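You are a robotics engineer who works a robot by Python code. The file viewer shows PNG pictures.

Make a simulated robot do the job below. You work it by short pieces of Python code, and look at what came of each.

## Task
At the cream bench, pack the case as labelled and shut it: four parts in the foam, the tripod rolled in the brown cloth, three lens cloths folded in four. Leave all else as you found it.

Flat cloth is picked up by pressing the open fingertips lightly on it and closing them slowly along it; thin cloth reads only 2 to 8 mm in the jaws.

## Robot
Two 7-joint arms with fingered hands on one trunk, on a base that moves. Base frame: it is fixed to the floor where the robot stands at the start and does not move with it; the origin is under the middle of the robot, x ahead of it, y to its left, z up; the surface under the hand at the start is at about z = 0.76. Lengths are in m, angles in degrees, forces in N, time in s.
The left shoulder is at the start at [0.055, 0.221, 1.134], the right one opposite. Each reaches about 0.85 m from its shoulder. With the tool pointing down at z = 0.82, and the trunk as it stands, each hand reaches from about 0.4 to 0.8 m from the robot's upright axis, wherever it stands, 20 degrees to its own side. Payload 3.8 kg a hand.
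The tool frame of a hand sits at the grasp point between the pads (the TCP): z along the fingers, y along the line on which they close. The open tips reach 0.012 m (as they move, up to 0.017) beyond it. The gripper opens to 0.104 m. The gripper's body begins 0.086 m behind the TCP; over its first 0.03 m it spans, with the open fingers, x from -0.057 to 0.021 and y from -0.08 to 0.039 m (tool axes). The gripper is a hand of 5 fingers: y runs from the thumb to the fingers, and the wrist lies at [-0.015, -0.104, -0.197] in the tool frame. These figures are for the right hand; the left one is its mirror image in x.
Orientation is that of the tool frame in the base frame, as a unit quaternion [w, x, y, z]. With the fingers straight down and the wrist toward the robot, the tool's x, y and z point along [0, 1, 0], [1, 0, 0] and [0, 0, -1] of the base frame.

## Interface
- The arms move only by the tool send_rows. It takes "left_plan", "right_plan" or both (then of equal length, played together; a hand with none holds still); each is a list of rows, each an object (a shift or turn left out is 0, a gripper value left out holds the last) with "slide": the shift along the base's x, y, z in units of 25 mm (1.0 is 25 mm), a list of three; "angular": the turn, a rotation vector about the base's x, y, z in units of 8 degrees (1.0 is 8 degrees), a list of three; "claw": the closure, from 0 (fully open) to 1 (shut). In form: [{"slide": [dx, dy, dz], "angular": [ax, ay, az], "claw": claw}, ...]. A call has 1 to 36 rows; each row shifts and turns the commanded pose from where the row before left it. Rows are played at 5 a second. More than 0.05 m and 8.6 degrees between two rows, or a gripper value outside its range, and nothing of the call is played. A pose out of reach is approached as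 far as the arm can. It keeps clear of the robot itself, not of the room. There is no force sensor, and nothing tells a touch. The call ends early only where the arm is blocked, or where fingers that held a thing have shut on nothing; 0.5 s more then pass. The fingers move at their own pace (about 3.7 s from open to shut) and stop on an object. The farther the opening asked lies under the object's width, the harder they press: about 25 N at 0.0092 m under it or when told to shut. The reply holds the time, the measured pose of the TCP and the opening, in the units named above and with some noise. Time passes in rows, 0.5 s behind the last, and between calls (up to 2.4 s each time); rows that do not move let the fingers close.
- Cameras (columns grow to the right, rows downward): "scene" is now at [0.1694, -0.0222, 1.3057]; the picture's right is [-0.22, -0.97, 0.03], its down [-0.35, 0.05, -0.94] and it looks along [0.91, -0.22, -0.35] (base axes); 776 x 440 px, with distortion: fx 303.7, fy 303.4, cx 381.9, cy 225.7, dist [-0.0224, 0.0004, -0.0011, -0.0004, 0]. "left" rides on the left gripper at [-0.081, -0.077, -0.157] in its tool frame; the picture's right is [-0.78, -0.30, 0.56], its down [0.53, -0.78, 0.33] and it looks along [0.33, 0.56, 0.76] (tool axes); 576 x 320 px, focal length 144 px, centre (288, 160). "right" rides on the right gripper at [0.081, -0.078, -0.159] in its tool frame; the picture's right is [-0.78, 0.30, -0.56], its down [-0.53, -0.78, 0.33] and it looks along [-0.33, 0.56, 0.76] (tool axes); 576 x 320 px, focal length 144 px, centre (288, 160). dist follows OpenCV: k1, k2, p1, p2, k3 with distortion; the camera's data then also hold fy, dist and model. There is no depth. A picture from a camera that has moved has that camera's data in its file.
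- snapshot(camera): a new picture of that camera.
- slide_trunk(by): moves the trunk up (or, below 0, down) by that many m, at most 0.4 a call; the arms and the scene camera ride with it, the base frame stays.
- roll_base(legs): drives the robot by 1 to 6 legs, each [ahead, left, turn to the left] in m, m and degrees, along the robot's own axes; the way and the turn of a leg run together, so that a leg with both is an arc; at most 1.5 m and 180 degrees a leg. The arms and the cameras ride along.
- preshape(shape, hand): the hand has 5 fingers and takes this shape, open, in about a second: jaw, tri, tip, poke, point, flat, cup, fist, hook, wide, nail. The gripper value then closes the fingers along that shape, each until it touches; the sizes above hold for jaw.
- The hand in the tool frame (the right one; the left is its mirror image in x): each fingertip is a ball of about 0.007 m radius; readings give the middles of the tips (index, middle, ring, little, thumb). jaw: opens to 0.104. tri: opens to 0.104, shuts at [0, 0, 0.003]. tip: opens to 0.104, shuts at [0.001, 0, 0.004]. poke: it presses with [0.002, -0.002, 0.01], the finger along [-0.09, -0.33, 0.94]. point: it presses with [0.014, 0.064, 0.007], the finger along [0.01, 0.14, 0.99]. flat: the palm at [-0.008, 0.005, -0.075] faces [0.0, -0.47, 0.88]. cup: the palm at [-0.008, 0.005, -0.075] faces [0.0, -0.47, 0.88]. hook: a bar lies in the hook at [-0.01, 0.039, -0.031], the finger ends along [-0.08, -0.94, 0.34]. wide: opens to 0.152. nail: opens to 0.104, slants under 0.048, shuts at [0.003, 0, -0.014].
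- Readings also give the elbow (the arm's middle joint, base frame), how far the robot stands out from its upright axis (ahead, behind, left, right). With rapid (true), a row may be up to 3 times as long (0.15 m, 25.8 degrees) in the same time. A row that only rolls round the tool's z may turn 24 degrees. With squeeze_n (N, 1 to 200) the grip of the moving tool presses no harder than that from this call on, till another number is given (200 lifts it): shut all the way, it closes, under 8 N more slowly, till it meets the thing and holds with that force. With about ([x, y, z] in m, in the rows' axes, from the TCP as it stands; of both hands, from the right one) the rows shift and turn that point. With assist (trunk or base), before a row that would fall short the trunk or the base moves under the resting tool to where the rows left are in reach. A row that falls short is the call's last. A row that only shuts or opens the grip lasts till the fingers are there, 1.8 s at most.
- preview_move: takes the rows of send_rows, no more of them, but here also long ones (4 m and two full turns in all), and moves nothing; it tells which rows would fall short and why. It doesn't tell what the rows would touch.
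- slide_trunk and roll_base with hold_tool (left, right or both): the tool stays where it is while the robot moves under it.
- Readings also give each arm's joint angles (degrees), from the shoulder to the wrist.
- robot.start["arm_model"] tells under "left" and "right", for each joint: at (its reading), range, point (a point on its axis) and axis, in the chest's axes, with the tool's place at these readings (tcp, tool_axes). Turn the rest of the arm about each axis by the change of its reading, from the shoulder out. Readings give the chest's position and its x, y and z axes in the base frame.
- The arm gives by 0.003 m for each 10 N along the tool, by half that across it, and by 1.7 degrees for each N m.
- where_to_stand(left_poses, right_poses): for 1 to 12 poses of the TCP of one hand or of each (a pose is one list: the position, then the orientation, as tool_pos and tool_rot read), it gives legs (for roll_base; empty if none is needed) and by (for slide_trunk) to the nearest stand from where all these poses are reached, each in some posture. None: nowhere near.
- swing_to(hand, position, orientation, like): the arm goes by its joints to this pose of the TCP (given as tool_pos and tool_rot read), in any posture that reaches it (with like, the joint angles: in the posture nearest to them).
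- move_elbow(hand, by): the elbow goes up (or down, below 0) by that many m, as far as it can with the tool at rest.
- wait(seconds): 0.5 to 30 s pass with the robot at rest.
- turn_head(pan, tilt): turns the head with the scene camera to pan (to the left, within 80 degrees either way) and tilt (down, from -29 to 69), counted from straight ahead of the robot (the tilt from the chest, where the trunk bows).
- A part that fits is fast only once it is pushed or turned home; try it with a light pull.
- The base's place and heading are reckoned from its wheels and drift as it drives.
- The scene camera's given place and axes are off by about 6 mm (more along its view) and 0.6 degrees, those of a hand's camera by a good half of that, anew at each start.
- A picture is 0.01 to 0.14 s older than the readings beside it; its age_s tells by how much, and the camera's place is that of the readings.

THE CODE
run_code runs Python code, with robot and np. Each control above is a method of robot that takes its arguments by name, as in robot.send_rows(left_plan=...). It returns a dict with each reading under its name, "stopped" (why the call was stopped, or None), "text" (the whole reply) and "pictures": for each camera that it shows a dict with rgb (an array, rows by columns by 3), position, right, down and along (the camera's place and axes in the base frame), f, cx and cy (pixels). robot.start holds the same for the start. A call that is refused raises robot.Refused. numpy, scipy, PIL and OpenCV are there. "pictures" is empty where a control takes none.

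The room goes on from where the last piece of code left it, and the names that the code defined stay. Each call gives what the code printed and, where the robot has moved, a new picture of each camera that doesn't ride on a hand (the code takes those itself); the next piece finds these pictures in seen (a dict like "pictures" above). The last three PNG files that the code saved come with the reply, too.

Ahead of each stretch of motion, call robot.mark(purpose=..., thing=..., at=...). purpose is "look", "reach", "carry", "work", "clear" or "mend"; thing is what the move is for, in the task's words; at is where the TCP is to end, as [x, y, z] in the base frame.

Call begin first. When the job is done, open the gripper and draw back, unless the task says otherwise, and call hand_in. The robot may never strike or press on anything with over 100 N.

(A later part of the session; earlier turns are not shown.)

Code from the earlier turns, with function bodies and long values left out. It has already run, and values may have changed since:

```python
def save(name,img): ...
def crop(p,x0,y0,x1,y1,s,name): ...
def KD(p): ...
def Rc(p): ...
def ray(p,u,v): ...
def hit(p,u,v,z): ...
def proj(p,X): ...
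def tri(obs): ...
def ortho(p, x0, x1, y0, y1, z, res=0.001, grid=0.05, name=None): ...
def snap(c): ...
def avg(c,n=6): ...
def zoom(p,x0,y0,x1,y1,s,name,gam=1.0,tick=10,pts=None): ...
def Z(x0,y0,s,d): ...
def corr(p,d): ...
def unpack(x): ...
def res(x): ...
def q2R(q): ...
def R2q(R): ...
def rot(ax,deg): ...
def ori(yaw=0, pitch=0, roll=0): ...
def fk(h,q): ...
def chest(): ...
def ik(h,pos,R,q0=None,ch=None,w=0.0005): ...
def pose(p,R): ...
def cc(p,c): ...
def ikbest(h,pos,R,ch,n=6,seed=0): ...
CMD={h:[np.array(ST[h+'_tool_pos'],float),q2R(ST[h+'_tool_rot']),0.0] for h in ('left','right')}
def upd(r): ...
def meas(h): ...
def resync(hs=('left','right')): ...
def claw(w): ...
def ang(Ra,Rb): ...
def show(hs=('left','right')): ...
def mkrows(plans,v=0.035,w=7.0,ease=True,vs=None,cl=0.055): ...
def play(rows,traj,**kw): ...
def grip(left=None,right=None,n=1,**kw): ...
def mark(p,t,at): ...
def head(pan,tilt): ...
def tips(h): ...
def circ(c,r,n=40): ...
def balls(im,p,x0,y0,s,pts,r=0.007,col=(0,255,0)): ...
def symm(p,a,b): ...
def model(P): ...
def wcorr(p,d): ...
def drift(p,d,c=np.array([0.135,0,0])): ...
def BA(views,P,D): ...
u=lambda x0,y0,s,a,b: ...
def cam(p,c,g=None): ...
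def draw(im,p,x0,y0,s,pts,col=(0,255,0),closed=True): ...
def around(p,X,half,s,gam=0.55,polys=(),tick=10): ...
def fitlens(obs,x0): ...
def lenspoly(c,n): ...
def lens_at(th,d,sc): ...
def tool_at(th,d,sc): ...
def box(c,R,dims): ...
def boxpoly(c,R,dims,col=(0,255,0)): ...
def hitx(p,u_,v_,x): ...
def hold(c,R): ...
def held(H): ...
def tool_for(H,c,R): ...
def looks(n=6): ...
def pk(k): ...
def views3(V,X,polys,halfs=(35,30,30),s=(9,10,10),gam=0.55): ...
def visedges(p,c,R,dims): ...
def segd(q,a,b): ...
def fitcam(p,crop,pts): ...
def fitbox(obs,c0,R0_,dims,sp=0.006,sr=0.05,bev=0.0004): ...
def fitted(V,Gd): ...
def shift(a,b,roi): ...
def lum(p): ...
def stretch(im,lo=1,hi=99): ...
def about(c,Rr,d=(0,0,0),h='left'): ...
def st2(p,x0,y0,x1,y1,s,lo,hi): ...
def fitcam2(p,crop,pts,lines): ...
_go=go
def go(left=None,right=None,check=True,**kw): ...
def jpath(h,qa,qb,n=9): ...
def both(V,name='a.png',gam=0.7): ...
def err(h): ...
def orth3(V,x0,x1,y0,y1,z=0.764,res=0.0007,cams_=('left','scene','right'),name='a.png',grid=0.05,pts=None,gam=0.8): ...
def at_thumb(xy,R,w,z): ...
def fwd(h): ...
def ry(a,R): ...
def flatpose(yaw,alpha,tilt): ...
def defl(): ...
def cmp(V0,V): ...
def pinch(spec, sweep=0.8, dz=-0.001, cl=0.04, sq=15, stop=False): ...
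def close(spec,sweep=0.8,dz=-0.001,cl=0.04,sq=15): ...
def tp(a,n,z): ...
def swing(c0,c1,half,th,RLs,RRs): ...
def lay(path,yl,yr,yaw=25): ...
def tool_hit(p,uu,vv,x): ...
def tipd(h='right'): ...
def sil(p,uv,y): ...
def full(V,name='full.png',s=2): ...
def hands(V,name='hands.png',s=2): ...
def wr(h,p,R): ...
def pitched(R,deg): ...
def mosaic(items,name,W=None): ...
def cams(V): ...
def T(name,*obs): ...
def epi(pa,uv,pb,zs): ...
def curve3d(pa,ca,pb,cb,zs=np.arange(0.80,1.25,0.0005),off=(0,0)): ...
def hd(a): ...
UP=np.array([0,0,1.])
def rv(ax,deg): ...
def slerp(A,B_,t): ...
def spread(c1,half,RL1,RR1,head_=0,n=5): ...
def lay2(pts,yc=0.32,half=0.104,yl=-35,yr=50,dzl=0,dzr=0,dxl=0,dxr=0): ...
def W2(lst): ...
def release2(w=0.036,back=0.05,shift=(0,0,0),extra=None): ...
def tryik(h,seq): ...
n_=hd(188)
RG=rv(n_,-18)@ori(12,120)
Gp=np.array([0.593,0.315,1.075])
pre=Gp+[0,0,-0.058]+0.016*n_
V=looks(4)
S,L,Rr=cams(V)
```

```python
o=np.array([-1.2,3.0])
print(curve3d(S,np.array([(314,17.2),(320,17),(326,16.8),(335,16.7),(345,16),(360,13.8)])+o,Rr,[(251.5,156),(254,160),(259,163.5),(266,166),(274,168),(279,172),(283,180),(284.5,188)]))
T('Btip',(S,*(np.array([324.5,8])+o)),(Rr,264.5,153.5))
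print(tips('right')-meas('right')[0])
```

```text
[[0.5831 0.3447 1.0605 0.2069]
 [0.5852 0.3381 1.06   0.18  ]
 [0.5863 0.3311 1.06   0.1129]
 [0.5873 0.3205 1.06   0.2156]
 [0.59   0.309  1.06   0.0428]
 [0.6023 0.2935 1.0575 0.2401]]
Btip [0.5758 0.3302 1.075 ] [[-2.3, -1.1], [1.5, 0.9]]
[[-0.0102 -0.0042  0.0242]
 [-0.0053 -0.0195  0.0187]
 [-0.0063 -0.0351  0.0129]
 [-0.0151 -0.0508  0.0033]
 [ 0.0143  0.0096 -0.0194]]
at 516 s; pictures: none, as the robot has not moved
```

```python
Gp=np.array([0.590,0.316,1.074])
go(right=[(Gp+[-0.003,-0.002,-0.028],RG,claw(0.036)),(Gp,RG,claw(0.030)),(Gp,RG,1)],v=0.012,cl=0.07,squeeze_n=15)
grip(right=1,squeeze_n=15)
show()
V=looks(4); S,L,Rr=cams(V)
mosaic([(V['scene'],280,0,410,90,6),(V['right'],245,135,325,220,9)],'a.png')
print(np.linalg.norm(meas('left')[0]-meas('right')[0]))
```

```text
t 520.9 stopped None
left [0.6002 0.3385 1.2793] err [ 0.2 -1.5 -0.7] ang 0.2 open 0.0023 q [74.7, 29.3, -56.1, 124.0, -46.3, -92.7, 53.0] elb [0.363, 0.542, 1.0368]
right [0.5898 0.3155 1.0738] err [-0.2 -0.5 -0.2] ang 0.2 open 0.0035 q [50.3, -8.4, -70.2, 63.3, 63.5, 91.9, -47.3] elb [0.3102, 0.048, 0.925]
0.20704446382359518
at 521 s; pictures: scene, a.png
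```

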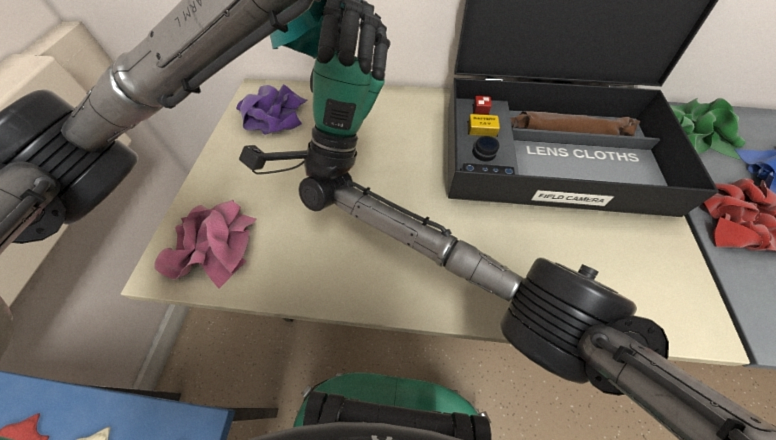

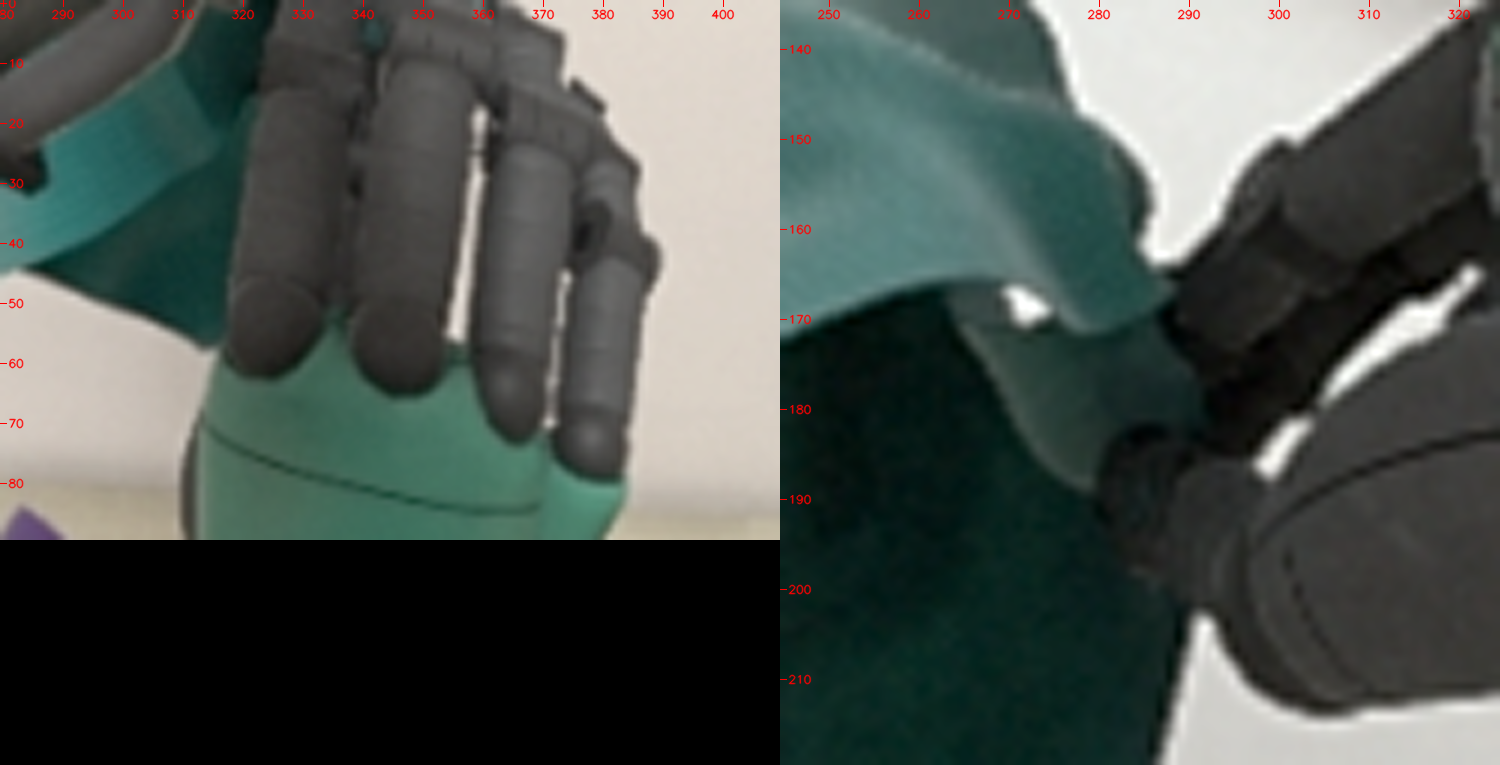

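```python
WL,WR=spread([0.50,0.32,1.04],0.102,ori(-28,14),ori(50,20))
mark('mend','lens cloth (teal)',WL[-1][0].tolist())
go(left=WL,right=WR,v=0.025,w=7)
show()
```

```text
Traceback (most recent call last):
  File "code231", line 3, in <module>
    go(left=WL,right=WR,v=0.025,w=7)
    ~~^^^^^^^^^^^^^^^^^^^^^^^^^^^^^^
  File "code57", line 8, in go
    if 'every row is in reach' not in r['text']: raise RuntimeError(r['text'])
                                                 ^^^^^^^^^^^^^^^^^^^^^^^^^^^^^
RuntimeError: left hand would fall short: row 7, 8, 9, 10, 11, 12, 14 (row 7: joint 4 at its end (1 is at the shoulder); short by 0.006 m and 2.0 degrees; another posture of the arm reaches the last pose; with assist the robot looks for a place from which the rows are in reach)
right hand would fall short: row 13, 14, 15, 16, 17 (row 13: joint 5 at its end (1 is at the shoulder); short by 0.006 m and 6.0 degrees; another posture of the arm reaches the last pose; with assist the robot looks for a place from which the rows are in reach)
left fingertips at the last pose, as now bent (base frame): [[0.504, 0.412, 1.037], [0.511, 0.427, 1.039], [0.516, 0.444, 1.04], [0.521, 0.457, 1.052], [0.499, 0.421, 1.039]]
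right fingertips at the last pose, as now bent (base frame): [[0.502, 0.227, 1.039], [0.513, 0.216, 1.04], [0.523, 0.202, 1.041], [0.533, 0.19, 1.053], [0.5, 0.215, 1.038]]
at 521 s; pictures: scene
```

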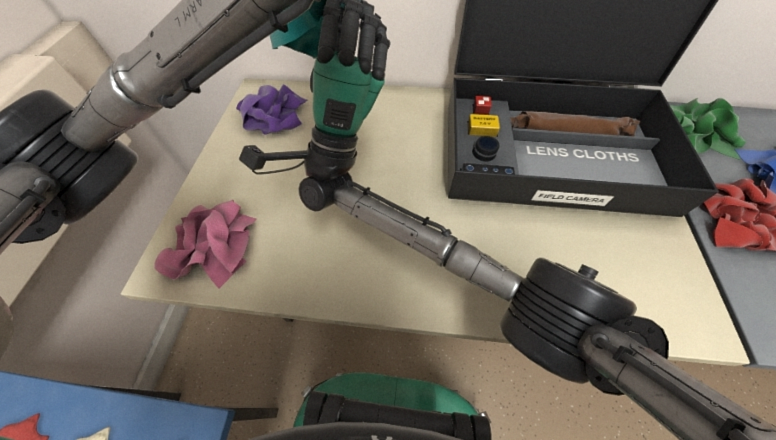

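```python
V=looks(5); S,L,Rr=cams(V)
mosaic([(V['scene'],200,55,450,225,5)],'a.png')
mosaic([(V['left'],270,55,410,255,5),(V['right'],185,75,315,250,6)],'b.png')
```

```text
at 522 s; pictures: a.png, b.png
```

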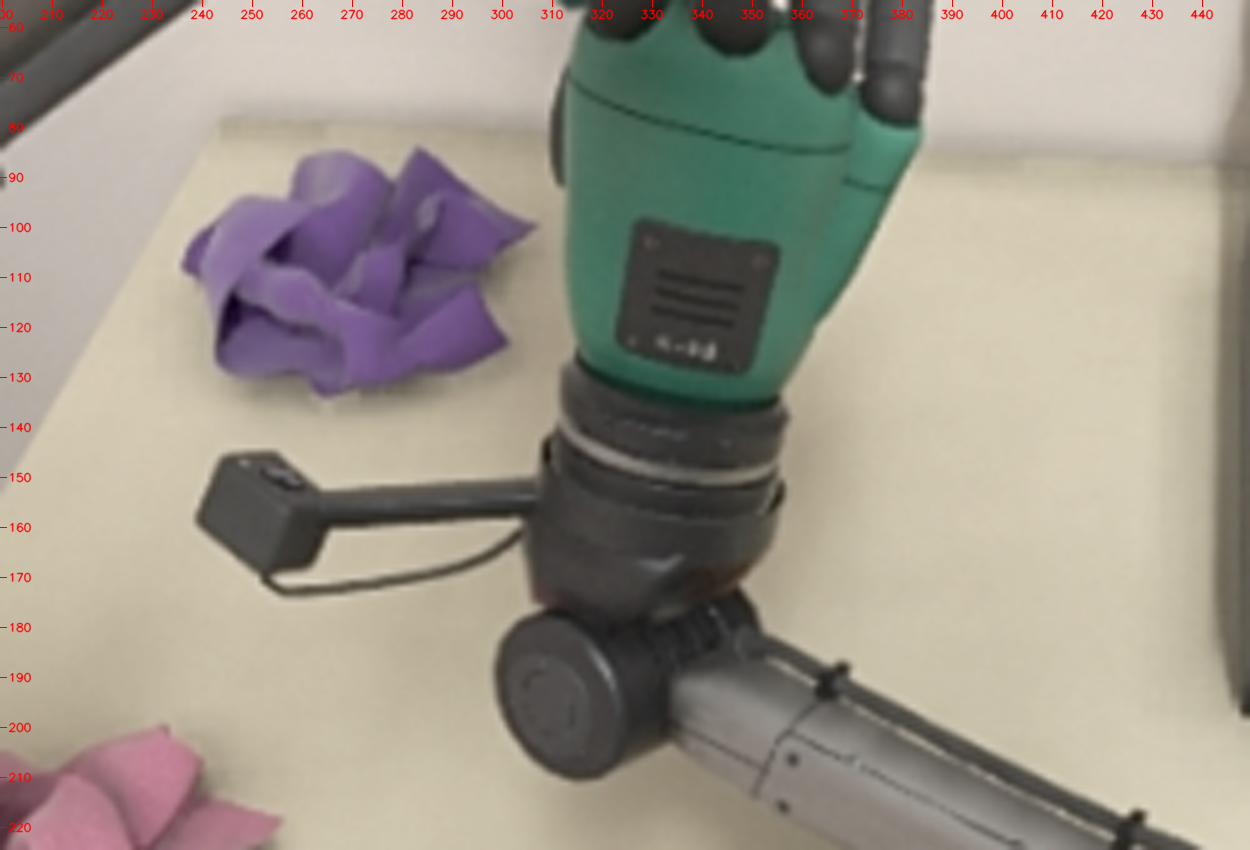

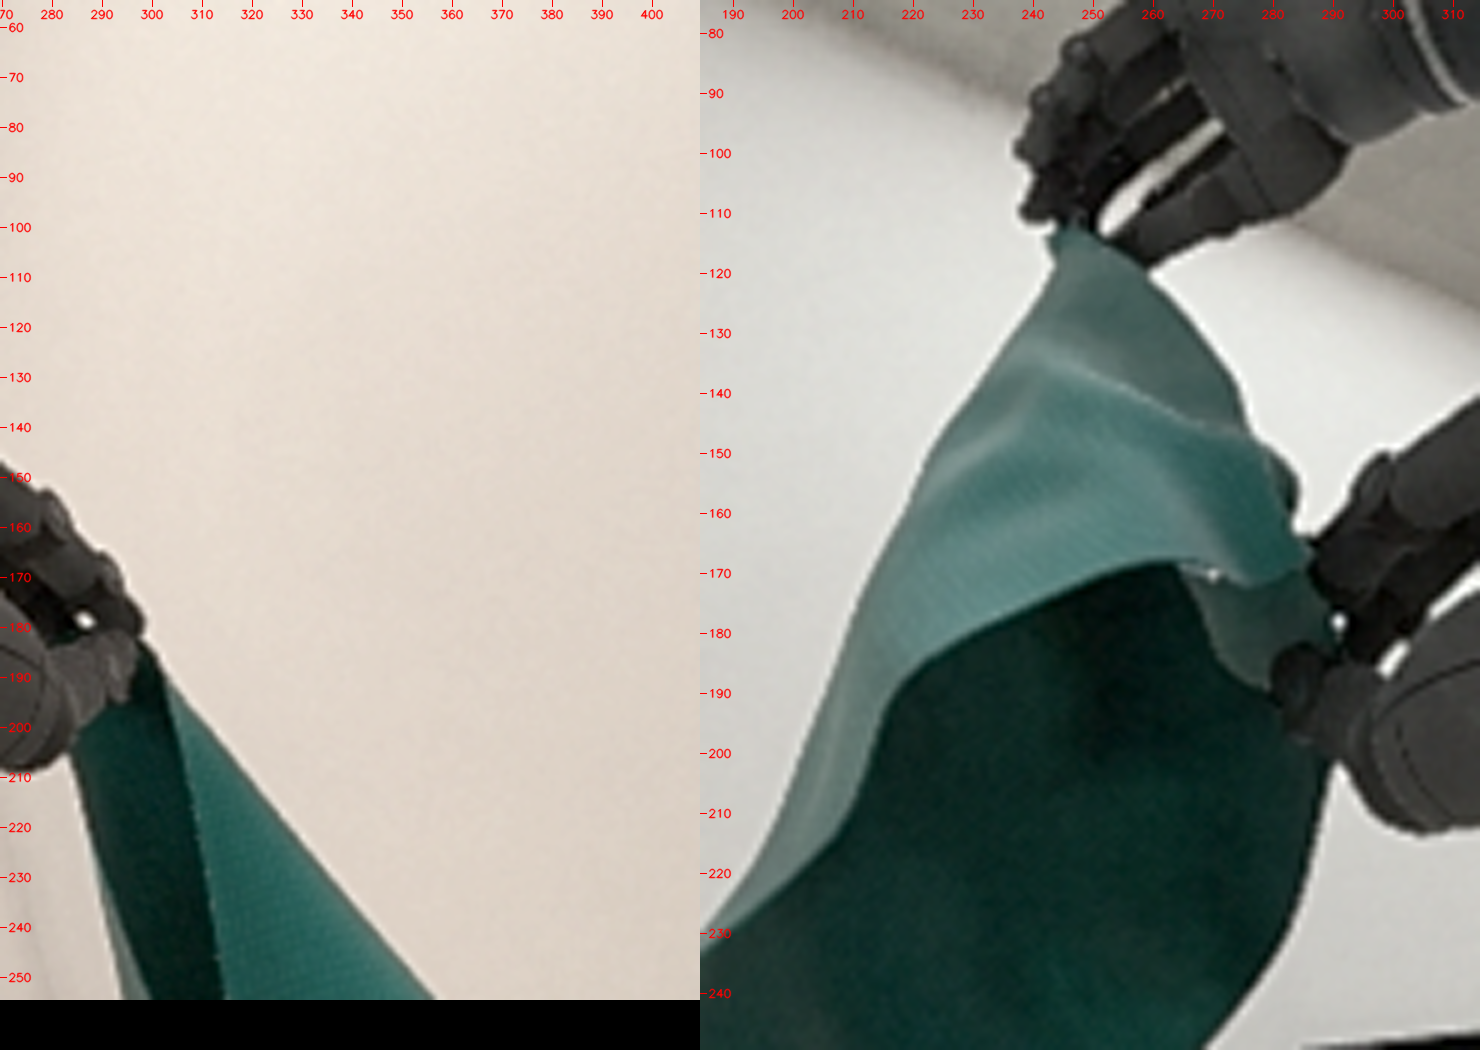

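```python
def spread2(mid,RLm,RRm,end,RLe,RRe,half):
    WL,WR=spread(mid,half,RLm,RRm,n=4)
    for t in (0.5,1.0):
        c=np.array(mid)+(np.array(end)-np.array(mid))*np.array([t*t,t,t])
        WL.append((c+half*hd(90),slerp(RLm,RLe,min(1,t*1.3)),1)); WR.append((c-half*hd(90),slerp(RRm,RRe,t),1))
    return WL,WR
for yr,pr_ in [(62,70),(70,80),(55,85)]:
    WL,WR=spread2([0.60,0.32,1.12],ori(-28,38),ori(yr,pr_),[0.51,0.32,1.035],ori(-30,12),ori(52,22),0.102)
    import io,contextlib
    with contextlib.redirect_stdout(io.StringIO()): r=_go(left=WL,right=WR,v=0.025,w=7,pv=True)
    print(yr,pr_,r['text'].split('left fingertips')[0])
```

```text
62 70 every row is in reach

70 80 every row is in reach

55 85 every row is in reach
at 522 s; pictures: scene
```

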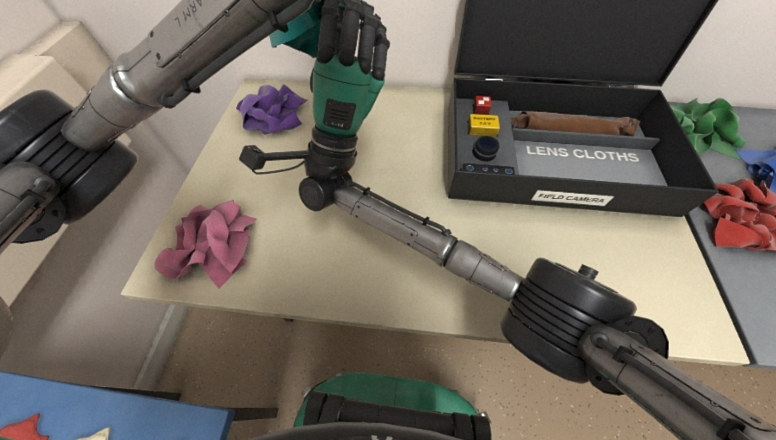

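```python
WL,WR=spread2([0.60,0.32,1.12],ori(-28,38),ori(60,76),[0.51,0.32,1.035],ori(-30,12),ori(52,22),0.102)
go(left=WL,right=WR,v=0.025,w=7)
show()
V=looks(5); S,L,Rr=cams(V)
mosaic([(V['scene'],200,55,450,225,5)],'a.png')
mosaic([(V['left'],270,55,410,255,5),(V['right'],185,75,315,250,6)],'b.png')
```

```text
t 527.2 stopped None
left [0.51   0.4207 1.0349] err [ 0.  -1.3 -0.1] ang 0.2 open 0.002 q [52.8, 88.5, -28.8, 133.4, 85.7, -54.4, 18.3] elb [0.147, 0.711, 1.1349]
right [0.5099 0.217  1.0347] err [-0.1 -1.  -0.3] ang 0.2 open 0.0016 q [72.1, 45.6, -53.9, 129.5, 60.4, -60.0, 26.5] elb [0.3211, -0.2139, 1.048]
at 528 s; pictures: scene, a.png, b.png
```

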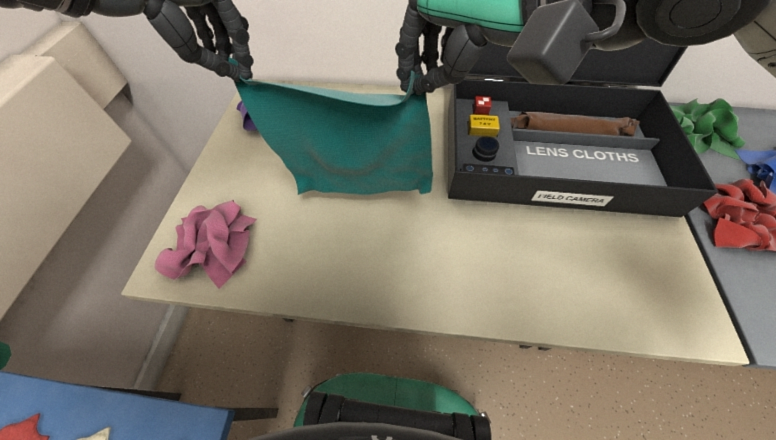

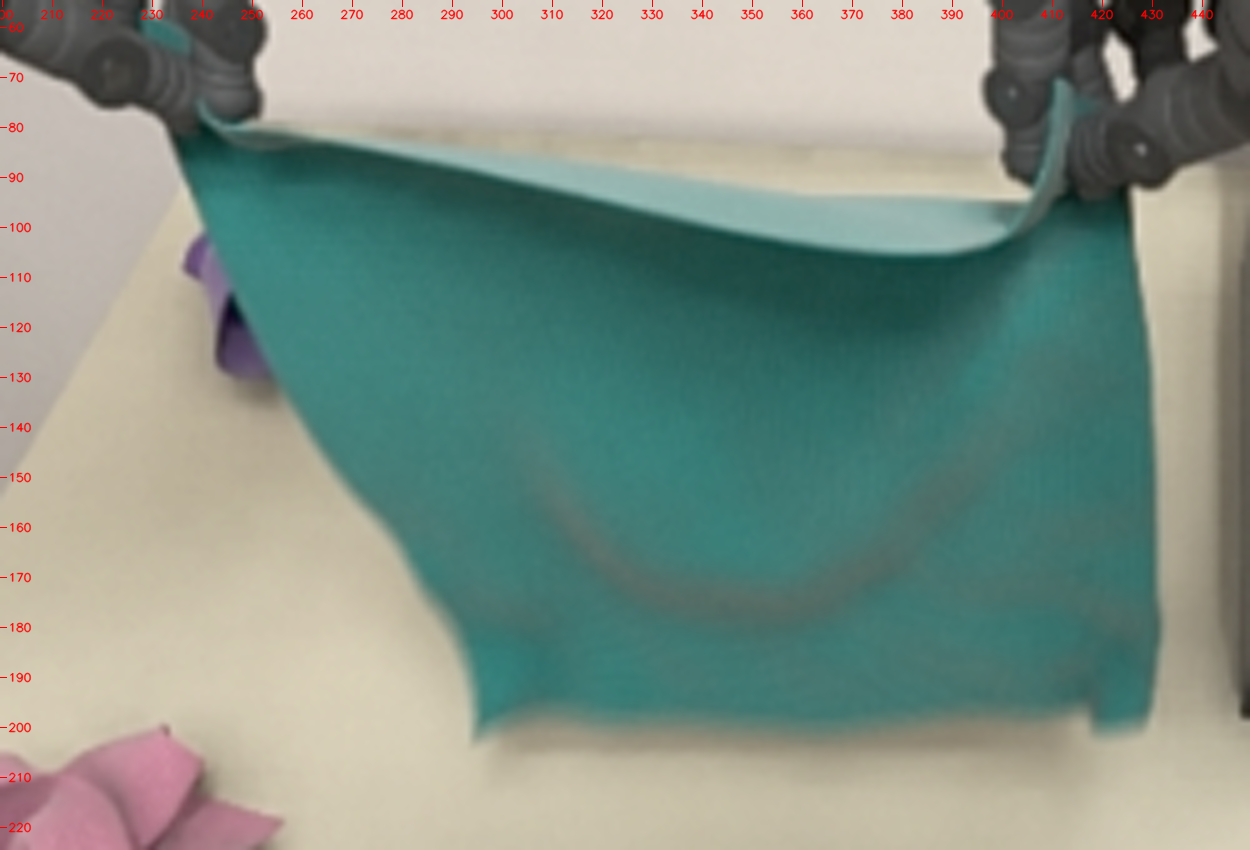

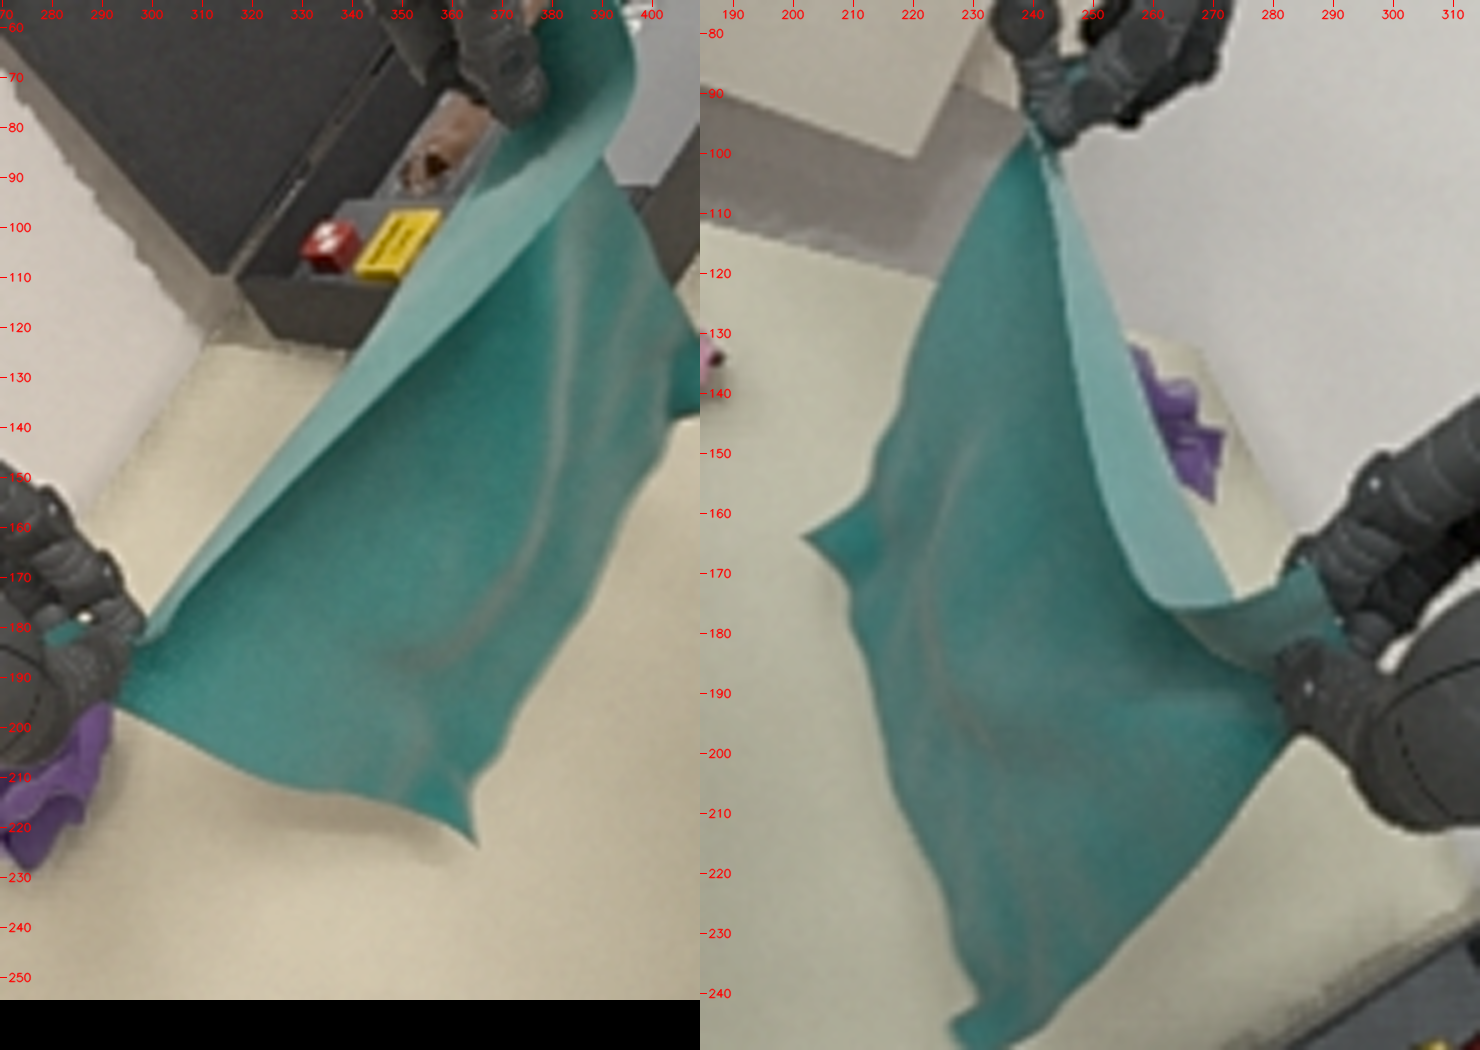

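```python
V=looks(5); S,L,Rr=cams(V)
mosaic([(V['scene'],200,55,450,225,4),(V['right'],185,75,315,265,4),(V['left'],280,30,430,240,3)],'a.png')
```

```text
at 530 s; pictures: a.png
```

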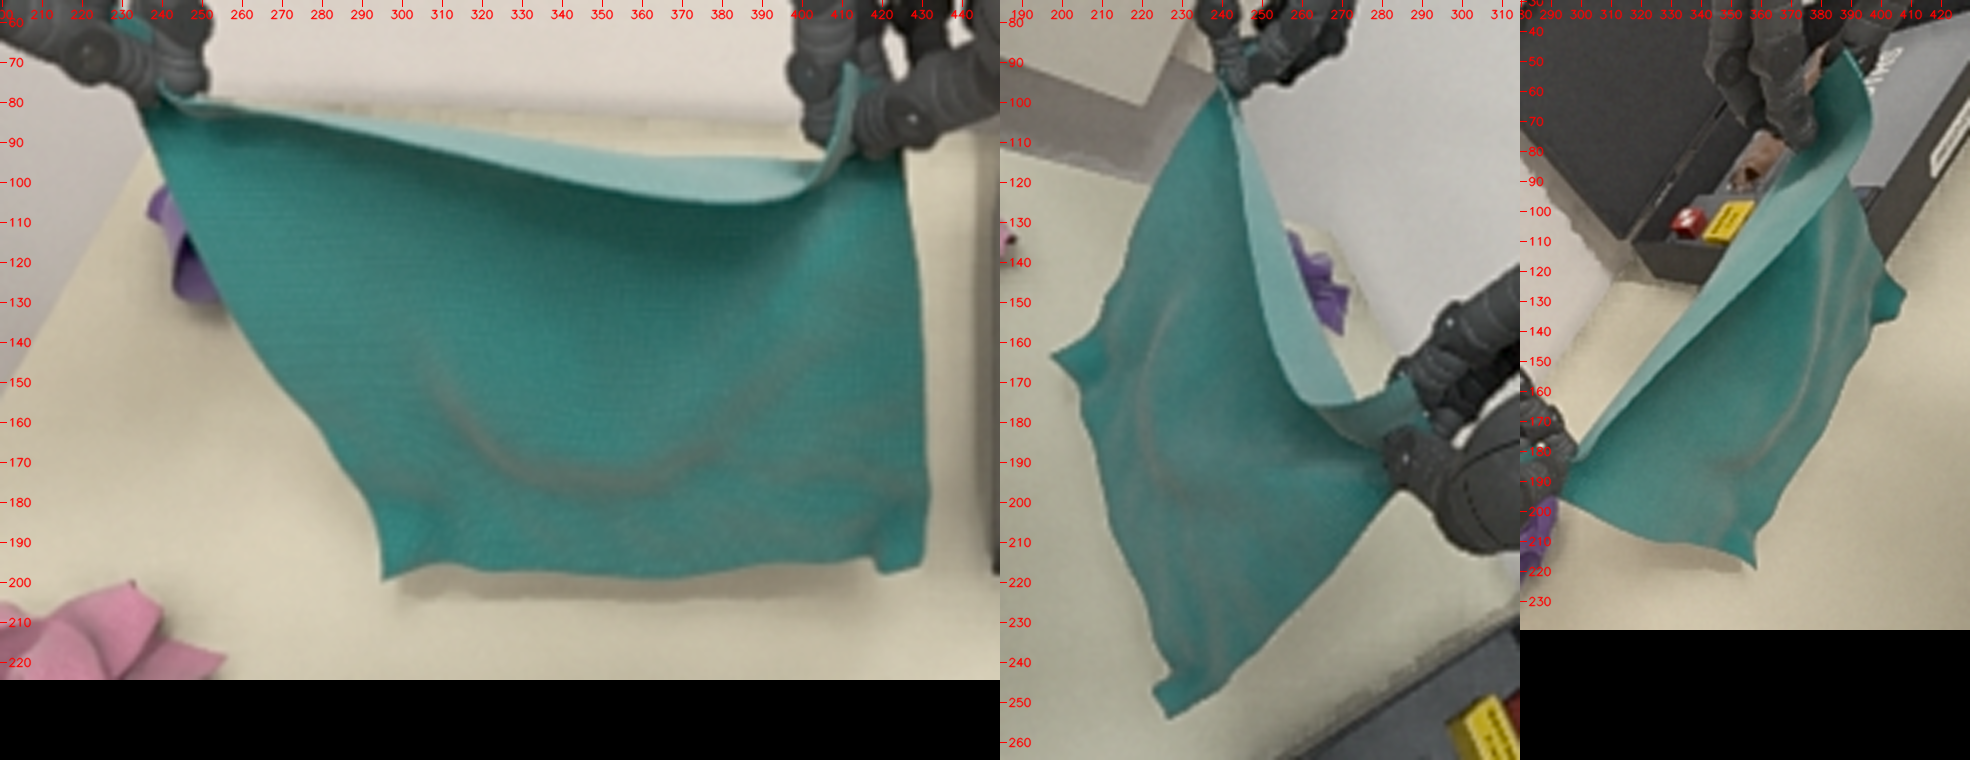

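```python
S,L,Rr=cams(V)
T('B',(S,295,199.5),(L,358.5,219),(Rr,197,163)); T('A',(S,430,196),(L,408.5,128),(Rr,226.5,254))
WL,WR=lay2([(0.505,1.005,12),(0.53,0.976,14),(0.61,0.918,22),(0.695,0.852,30)],half=0.109,yl=-30,yr=50,dzl=0.006,dzr=-0.006)
mark('work','lens cloth (teal)',WL[-1][0].tolist())
go(left=WL,right=WR,v=0.025,w=7)
show()
V=looks(4); mosaic([(V['scene'],270,95,450,225,6)],'b.png'); orth3(V,0.46,0.76,0.16,0.48,z=0.764,res=0.0006,name='a.png')
```

```text
B [0.4904 0.4041 0.8235] [[-0.1, -0.4], [-0.1, -0.0], [-0.4, 0.2]]
A [0.4974 0.1811 0.8582] [[-0.0, -0.1], [0.1, 0.1], [0.0, 0.1]]
t 533.4 stopped None
left [0.6952 0.4276 0.8572] err [ 0.2 -1.4 -0.8] ang 0.2 open 0.0016 q [46.2, 57.9, -47.0, 93.9, 74.6, -20.3, -11.0] elb [0.2341, 0.656, 1.0061]
right [0.6947 0.2104 0.8461] err [-0.3 -0.6  0.1] ang 0.4 open 0.0016 q [62.6, 32.3, -65.6, 82.8, 73.2, -22.8, -14.5] elb [0.3331, -0.1549, 0.9871]
at 534 s; pictures: scene, b.png, a.png
```

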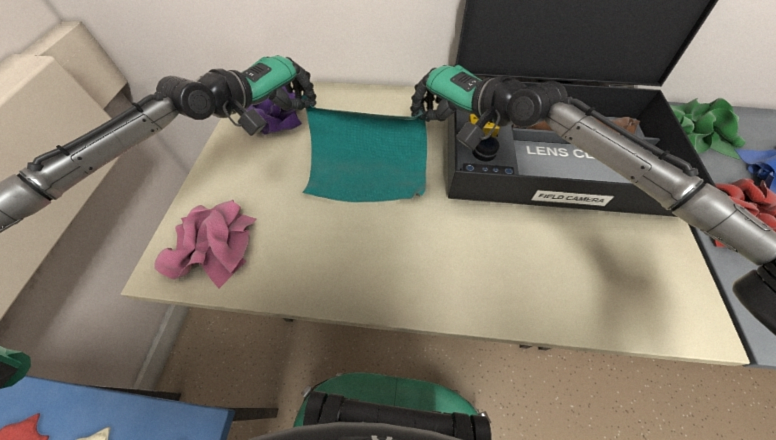

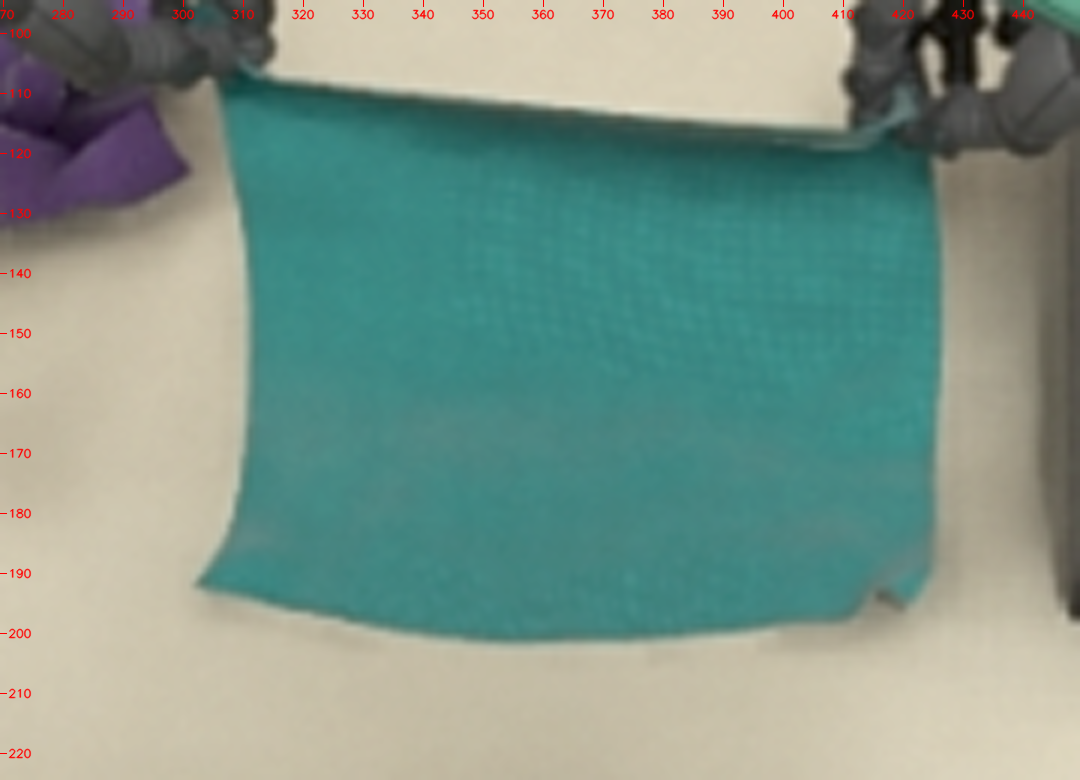

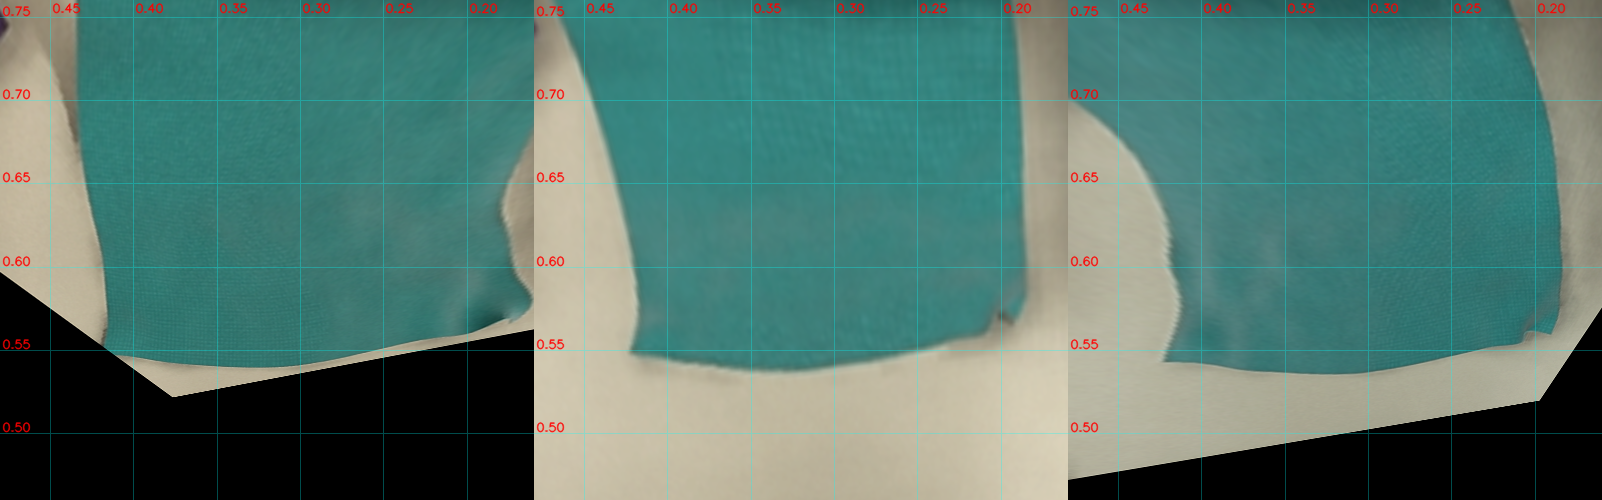

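```python
def W3(lst,yl=-30,yr=50):
    WL=[(np.array([xl,y1,zl]),ori(yl,pt),1) for xl,y1,zl,xr,y2,zr,pt in lst]
    WR=[(np.array([xr,y2,zr]),ori(yr,pt),1) for xl,y1,zl,xr,y2,zr,pt in lst]
    return WL,WR
WL,WR=W3([(0.672,0.423,0.842,0.680,0.207,0.832,33),(0.612,0.417,0.820,0.629,0.202,0.812,36),(0.572,0.414,0.797,0.595,0.200,0.793,36),(0.557,0.413,0.784,0.582,0.199,0.783,35)])
mark('work','lens cloth (teal)',WL[-1][0].tolist())
go(left=WL,right=WR,v=0.016,w=7)
show()
V=looks(4); mosaic([(V['scene'],270,130,450,225,6),(V['left'],270,80,390,230,4),(V['right'],200,85,320,230,4)],'b.png'); orth3(V,0.48,0.72,0.15,0.46,z=0.768,res=0.0006,name='a.png')
```

```text
t 536.1 stopped None
left [0.5576 0.4112 0.784 ] err [ 0.6 -1.8  0. ] ang 0.3 open 0.002 q [-2.9, 58.8, -17.8, 114.6, 42.3, -6.6, 6.2] elb [0.1081, 0.6648, 0.971]
right [0.5816 0.1983 0.782 ] err [-0.4 -0.7 -1. ] ang 0.2 open 0.0016 q [35.2, 41.1, -55.0, 103.0, 48.8, -13.7, -4.5] elb [0.235, -0.196, 0.9279]
at 536 s; pictures: scene, a.png
```

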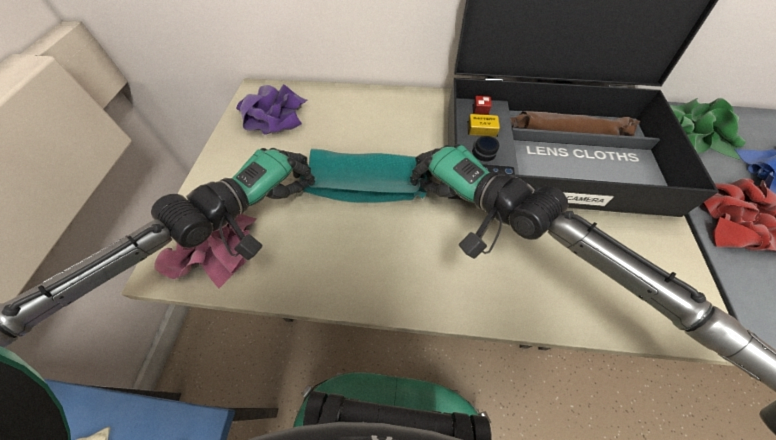

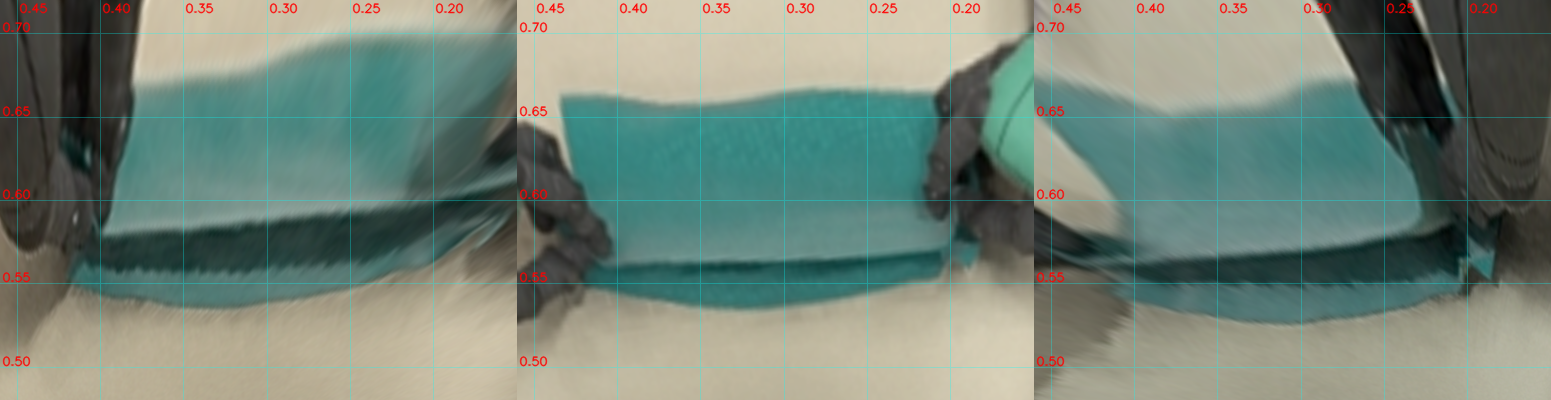

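```python
def release3(w=0.036,back=0.05,shift=(0,0,0),hs=('left','right')):
    W={}
    for h in hs:
        p,R,_=CMD[h]; p=p+np.array(shift)
        out=R[:,1].copy(); s=out[2]; out[2]=0; out/=np.linalg.norm(out)
        p1=p+UP*(s*w/2+0.001)-out*0.002
        p2=p1-out*0.018+UP*0.004
        p3=p2-out*0.015+UP*back
        W[h]=[(p1,R,claw(w)),(p2,R,claw(w)),(p3,R,claw(w))]
    return W
Wd=release3(shift=(-0.003,0,0))
mark('clear','lens cloth (teal)',Wd['left'][-1][0].tolist())
go(left=Wd['left'],right=Wd['right'],v=0.016,cl=0.06)
show()
V=looks(4); mosaic([(V['scene'],280,130,450,220,7)],'b.png'); orth3(V,0.48,0.72,0.15,0.46,z=0.766,res=0.0006,name='a.png')
```

```text
t 539.1 stopped None
left [0.5241 0.4287 0.8489] err [ 0.4 -1.8 -0.4] ang 0.3 open 0.0363 q [-24.9, 66.0, 6.9, 127.8, 44.7, -9.3, 11.8] elb [0.0729, 0.688, 1.0201]
right [0.5563 0.1715 0.8481] err [-0.2 -0.7 -0.2] ang 0.2 open 0.0347 q [31.7, 49.6, -46.8, 117.5, 47.8, -21.0, 2.1] elb [0.214, -0.231, 0.9512]
at 539 s; pictures: scene, b.png, a.png
```

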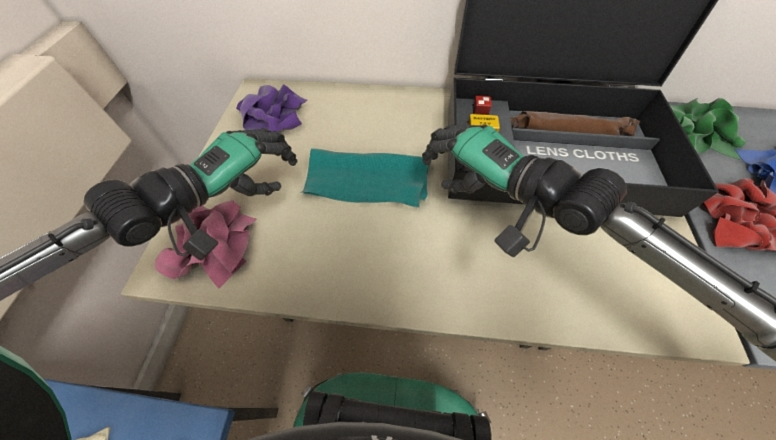

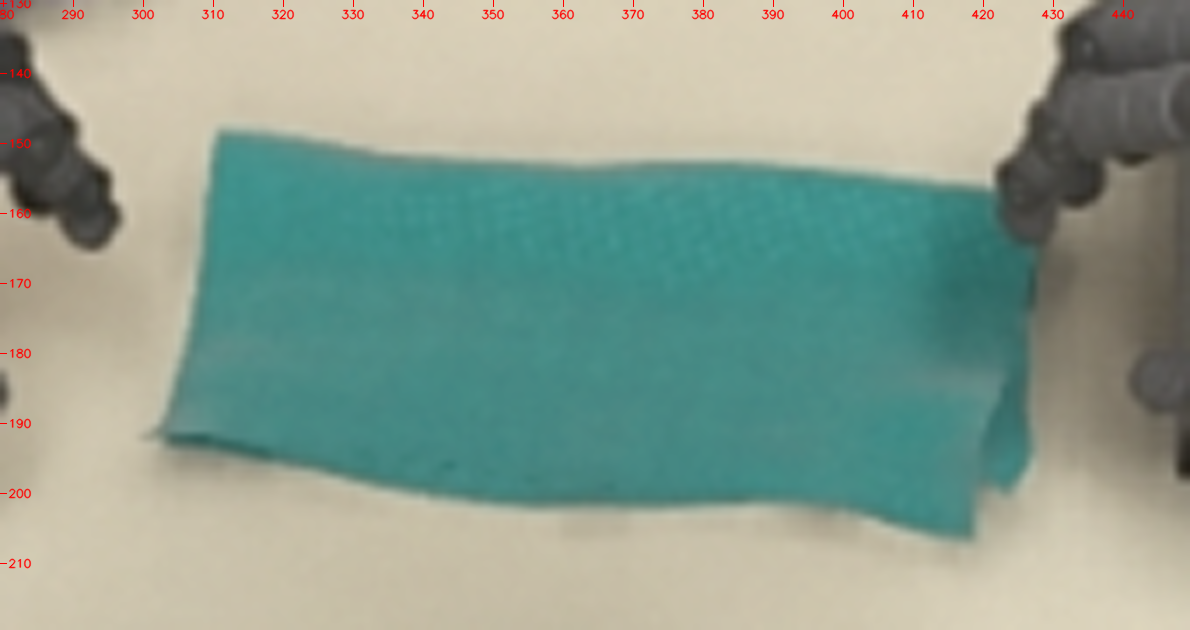

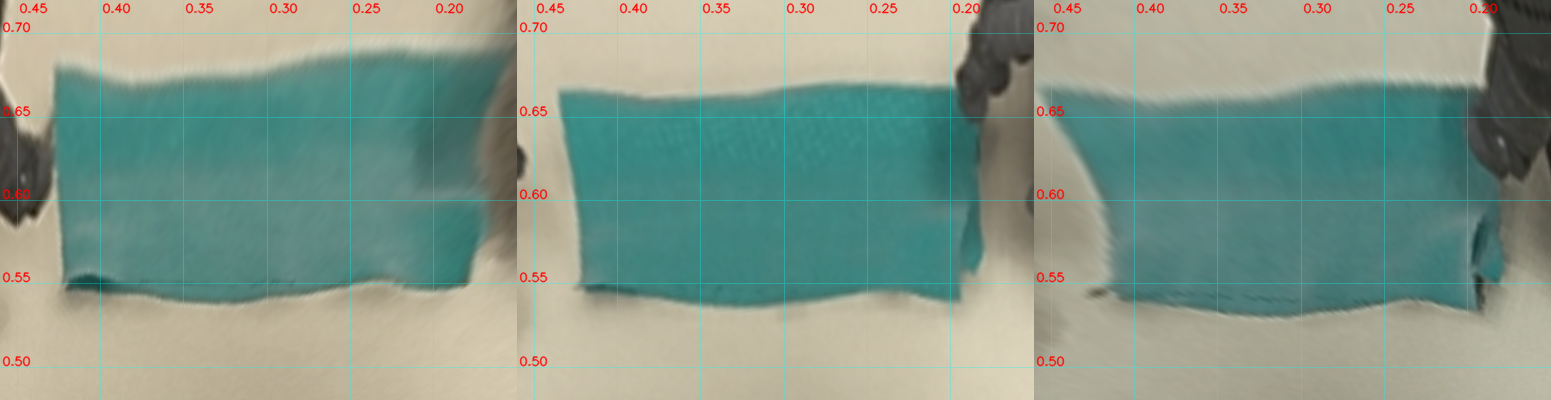

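```python
R=ori(91,2); w=0.07
p=np.array([0.603,0.305,0.771])
mark('reach','lens cloth (teal)',p.tolist())
go(right=[(p+[-0.015,-0.05,0.085],ori(75,14),claw(0.06)),(p+[0,0,0.025],R,claw(w))],v=0.025,w=8,cl=0.08)
show(['right']); print((tips('right')-meas('right')[0]).round(4))
V=looks(4); S,L,Rr=cams(V)
mosaic([(V['right'],200,60,400,320,4),(V['left'],300,70,440,200,6)],'b.png')
orth3(V,0.48,0.72,0.15,0.46,z=0.766,res=0.0006,name='a.png')
```

```text
t 541.4 stopped None
right [0.6022 0.3046 0.7951] err [-0.8 -0.4 -0.9] ang 0.3 open 0.0702 q [71.3, 7.3, -68.8, 59.8, 87.2, -62.8, -50.8] elb [0.38, -0.0319, 1.006]
[[-0.0068  0.041  -0.0022]
 [ 0.0105  0.042  -0.0029]
 [ 0.0274  0.0428  0.0011]
 [ 0.0414  0.0454  0.0145]
 [ 0.0007 -0.0436 -0.0048]]
at 541 s; pictures: scene, b.png, a.png
```

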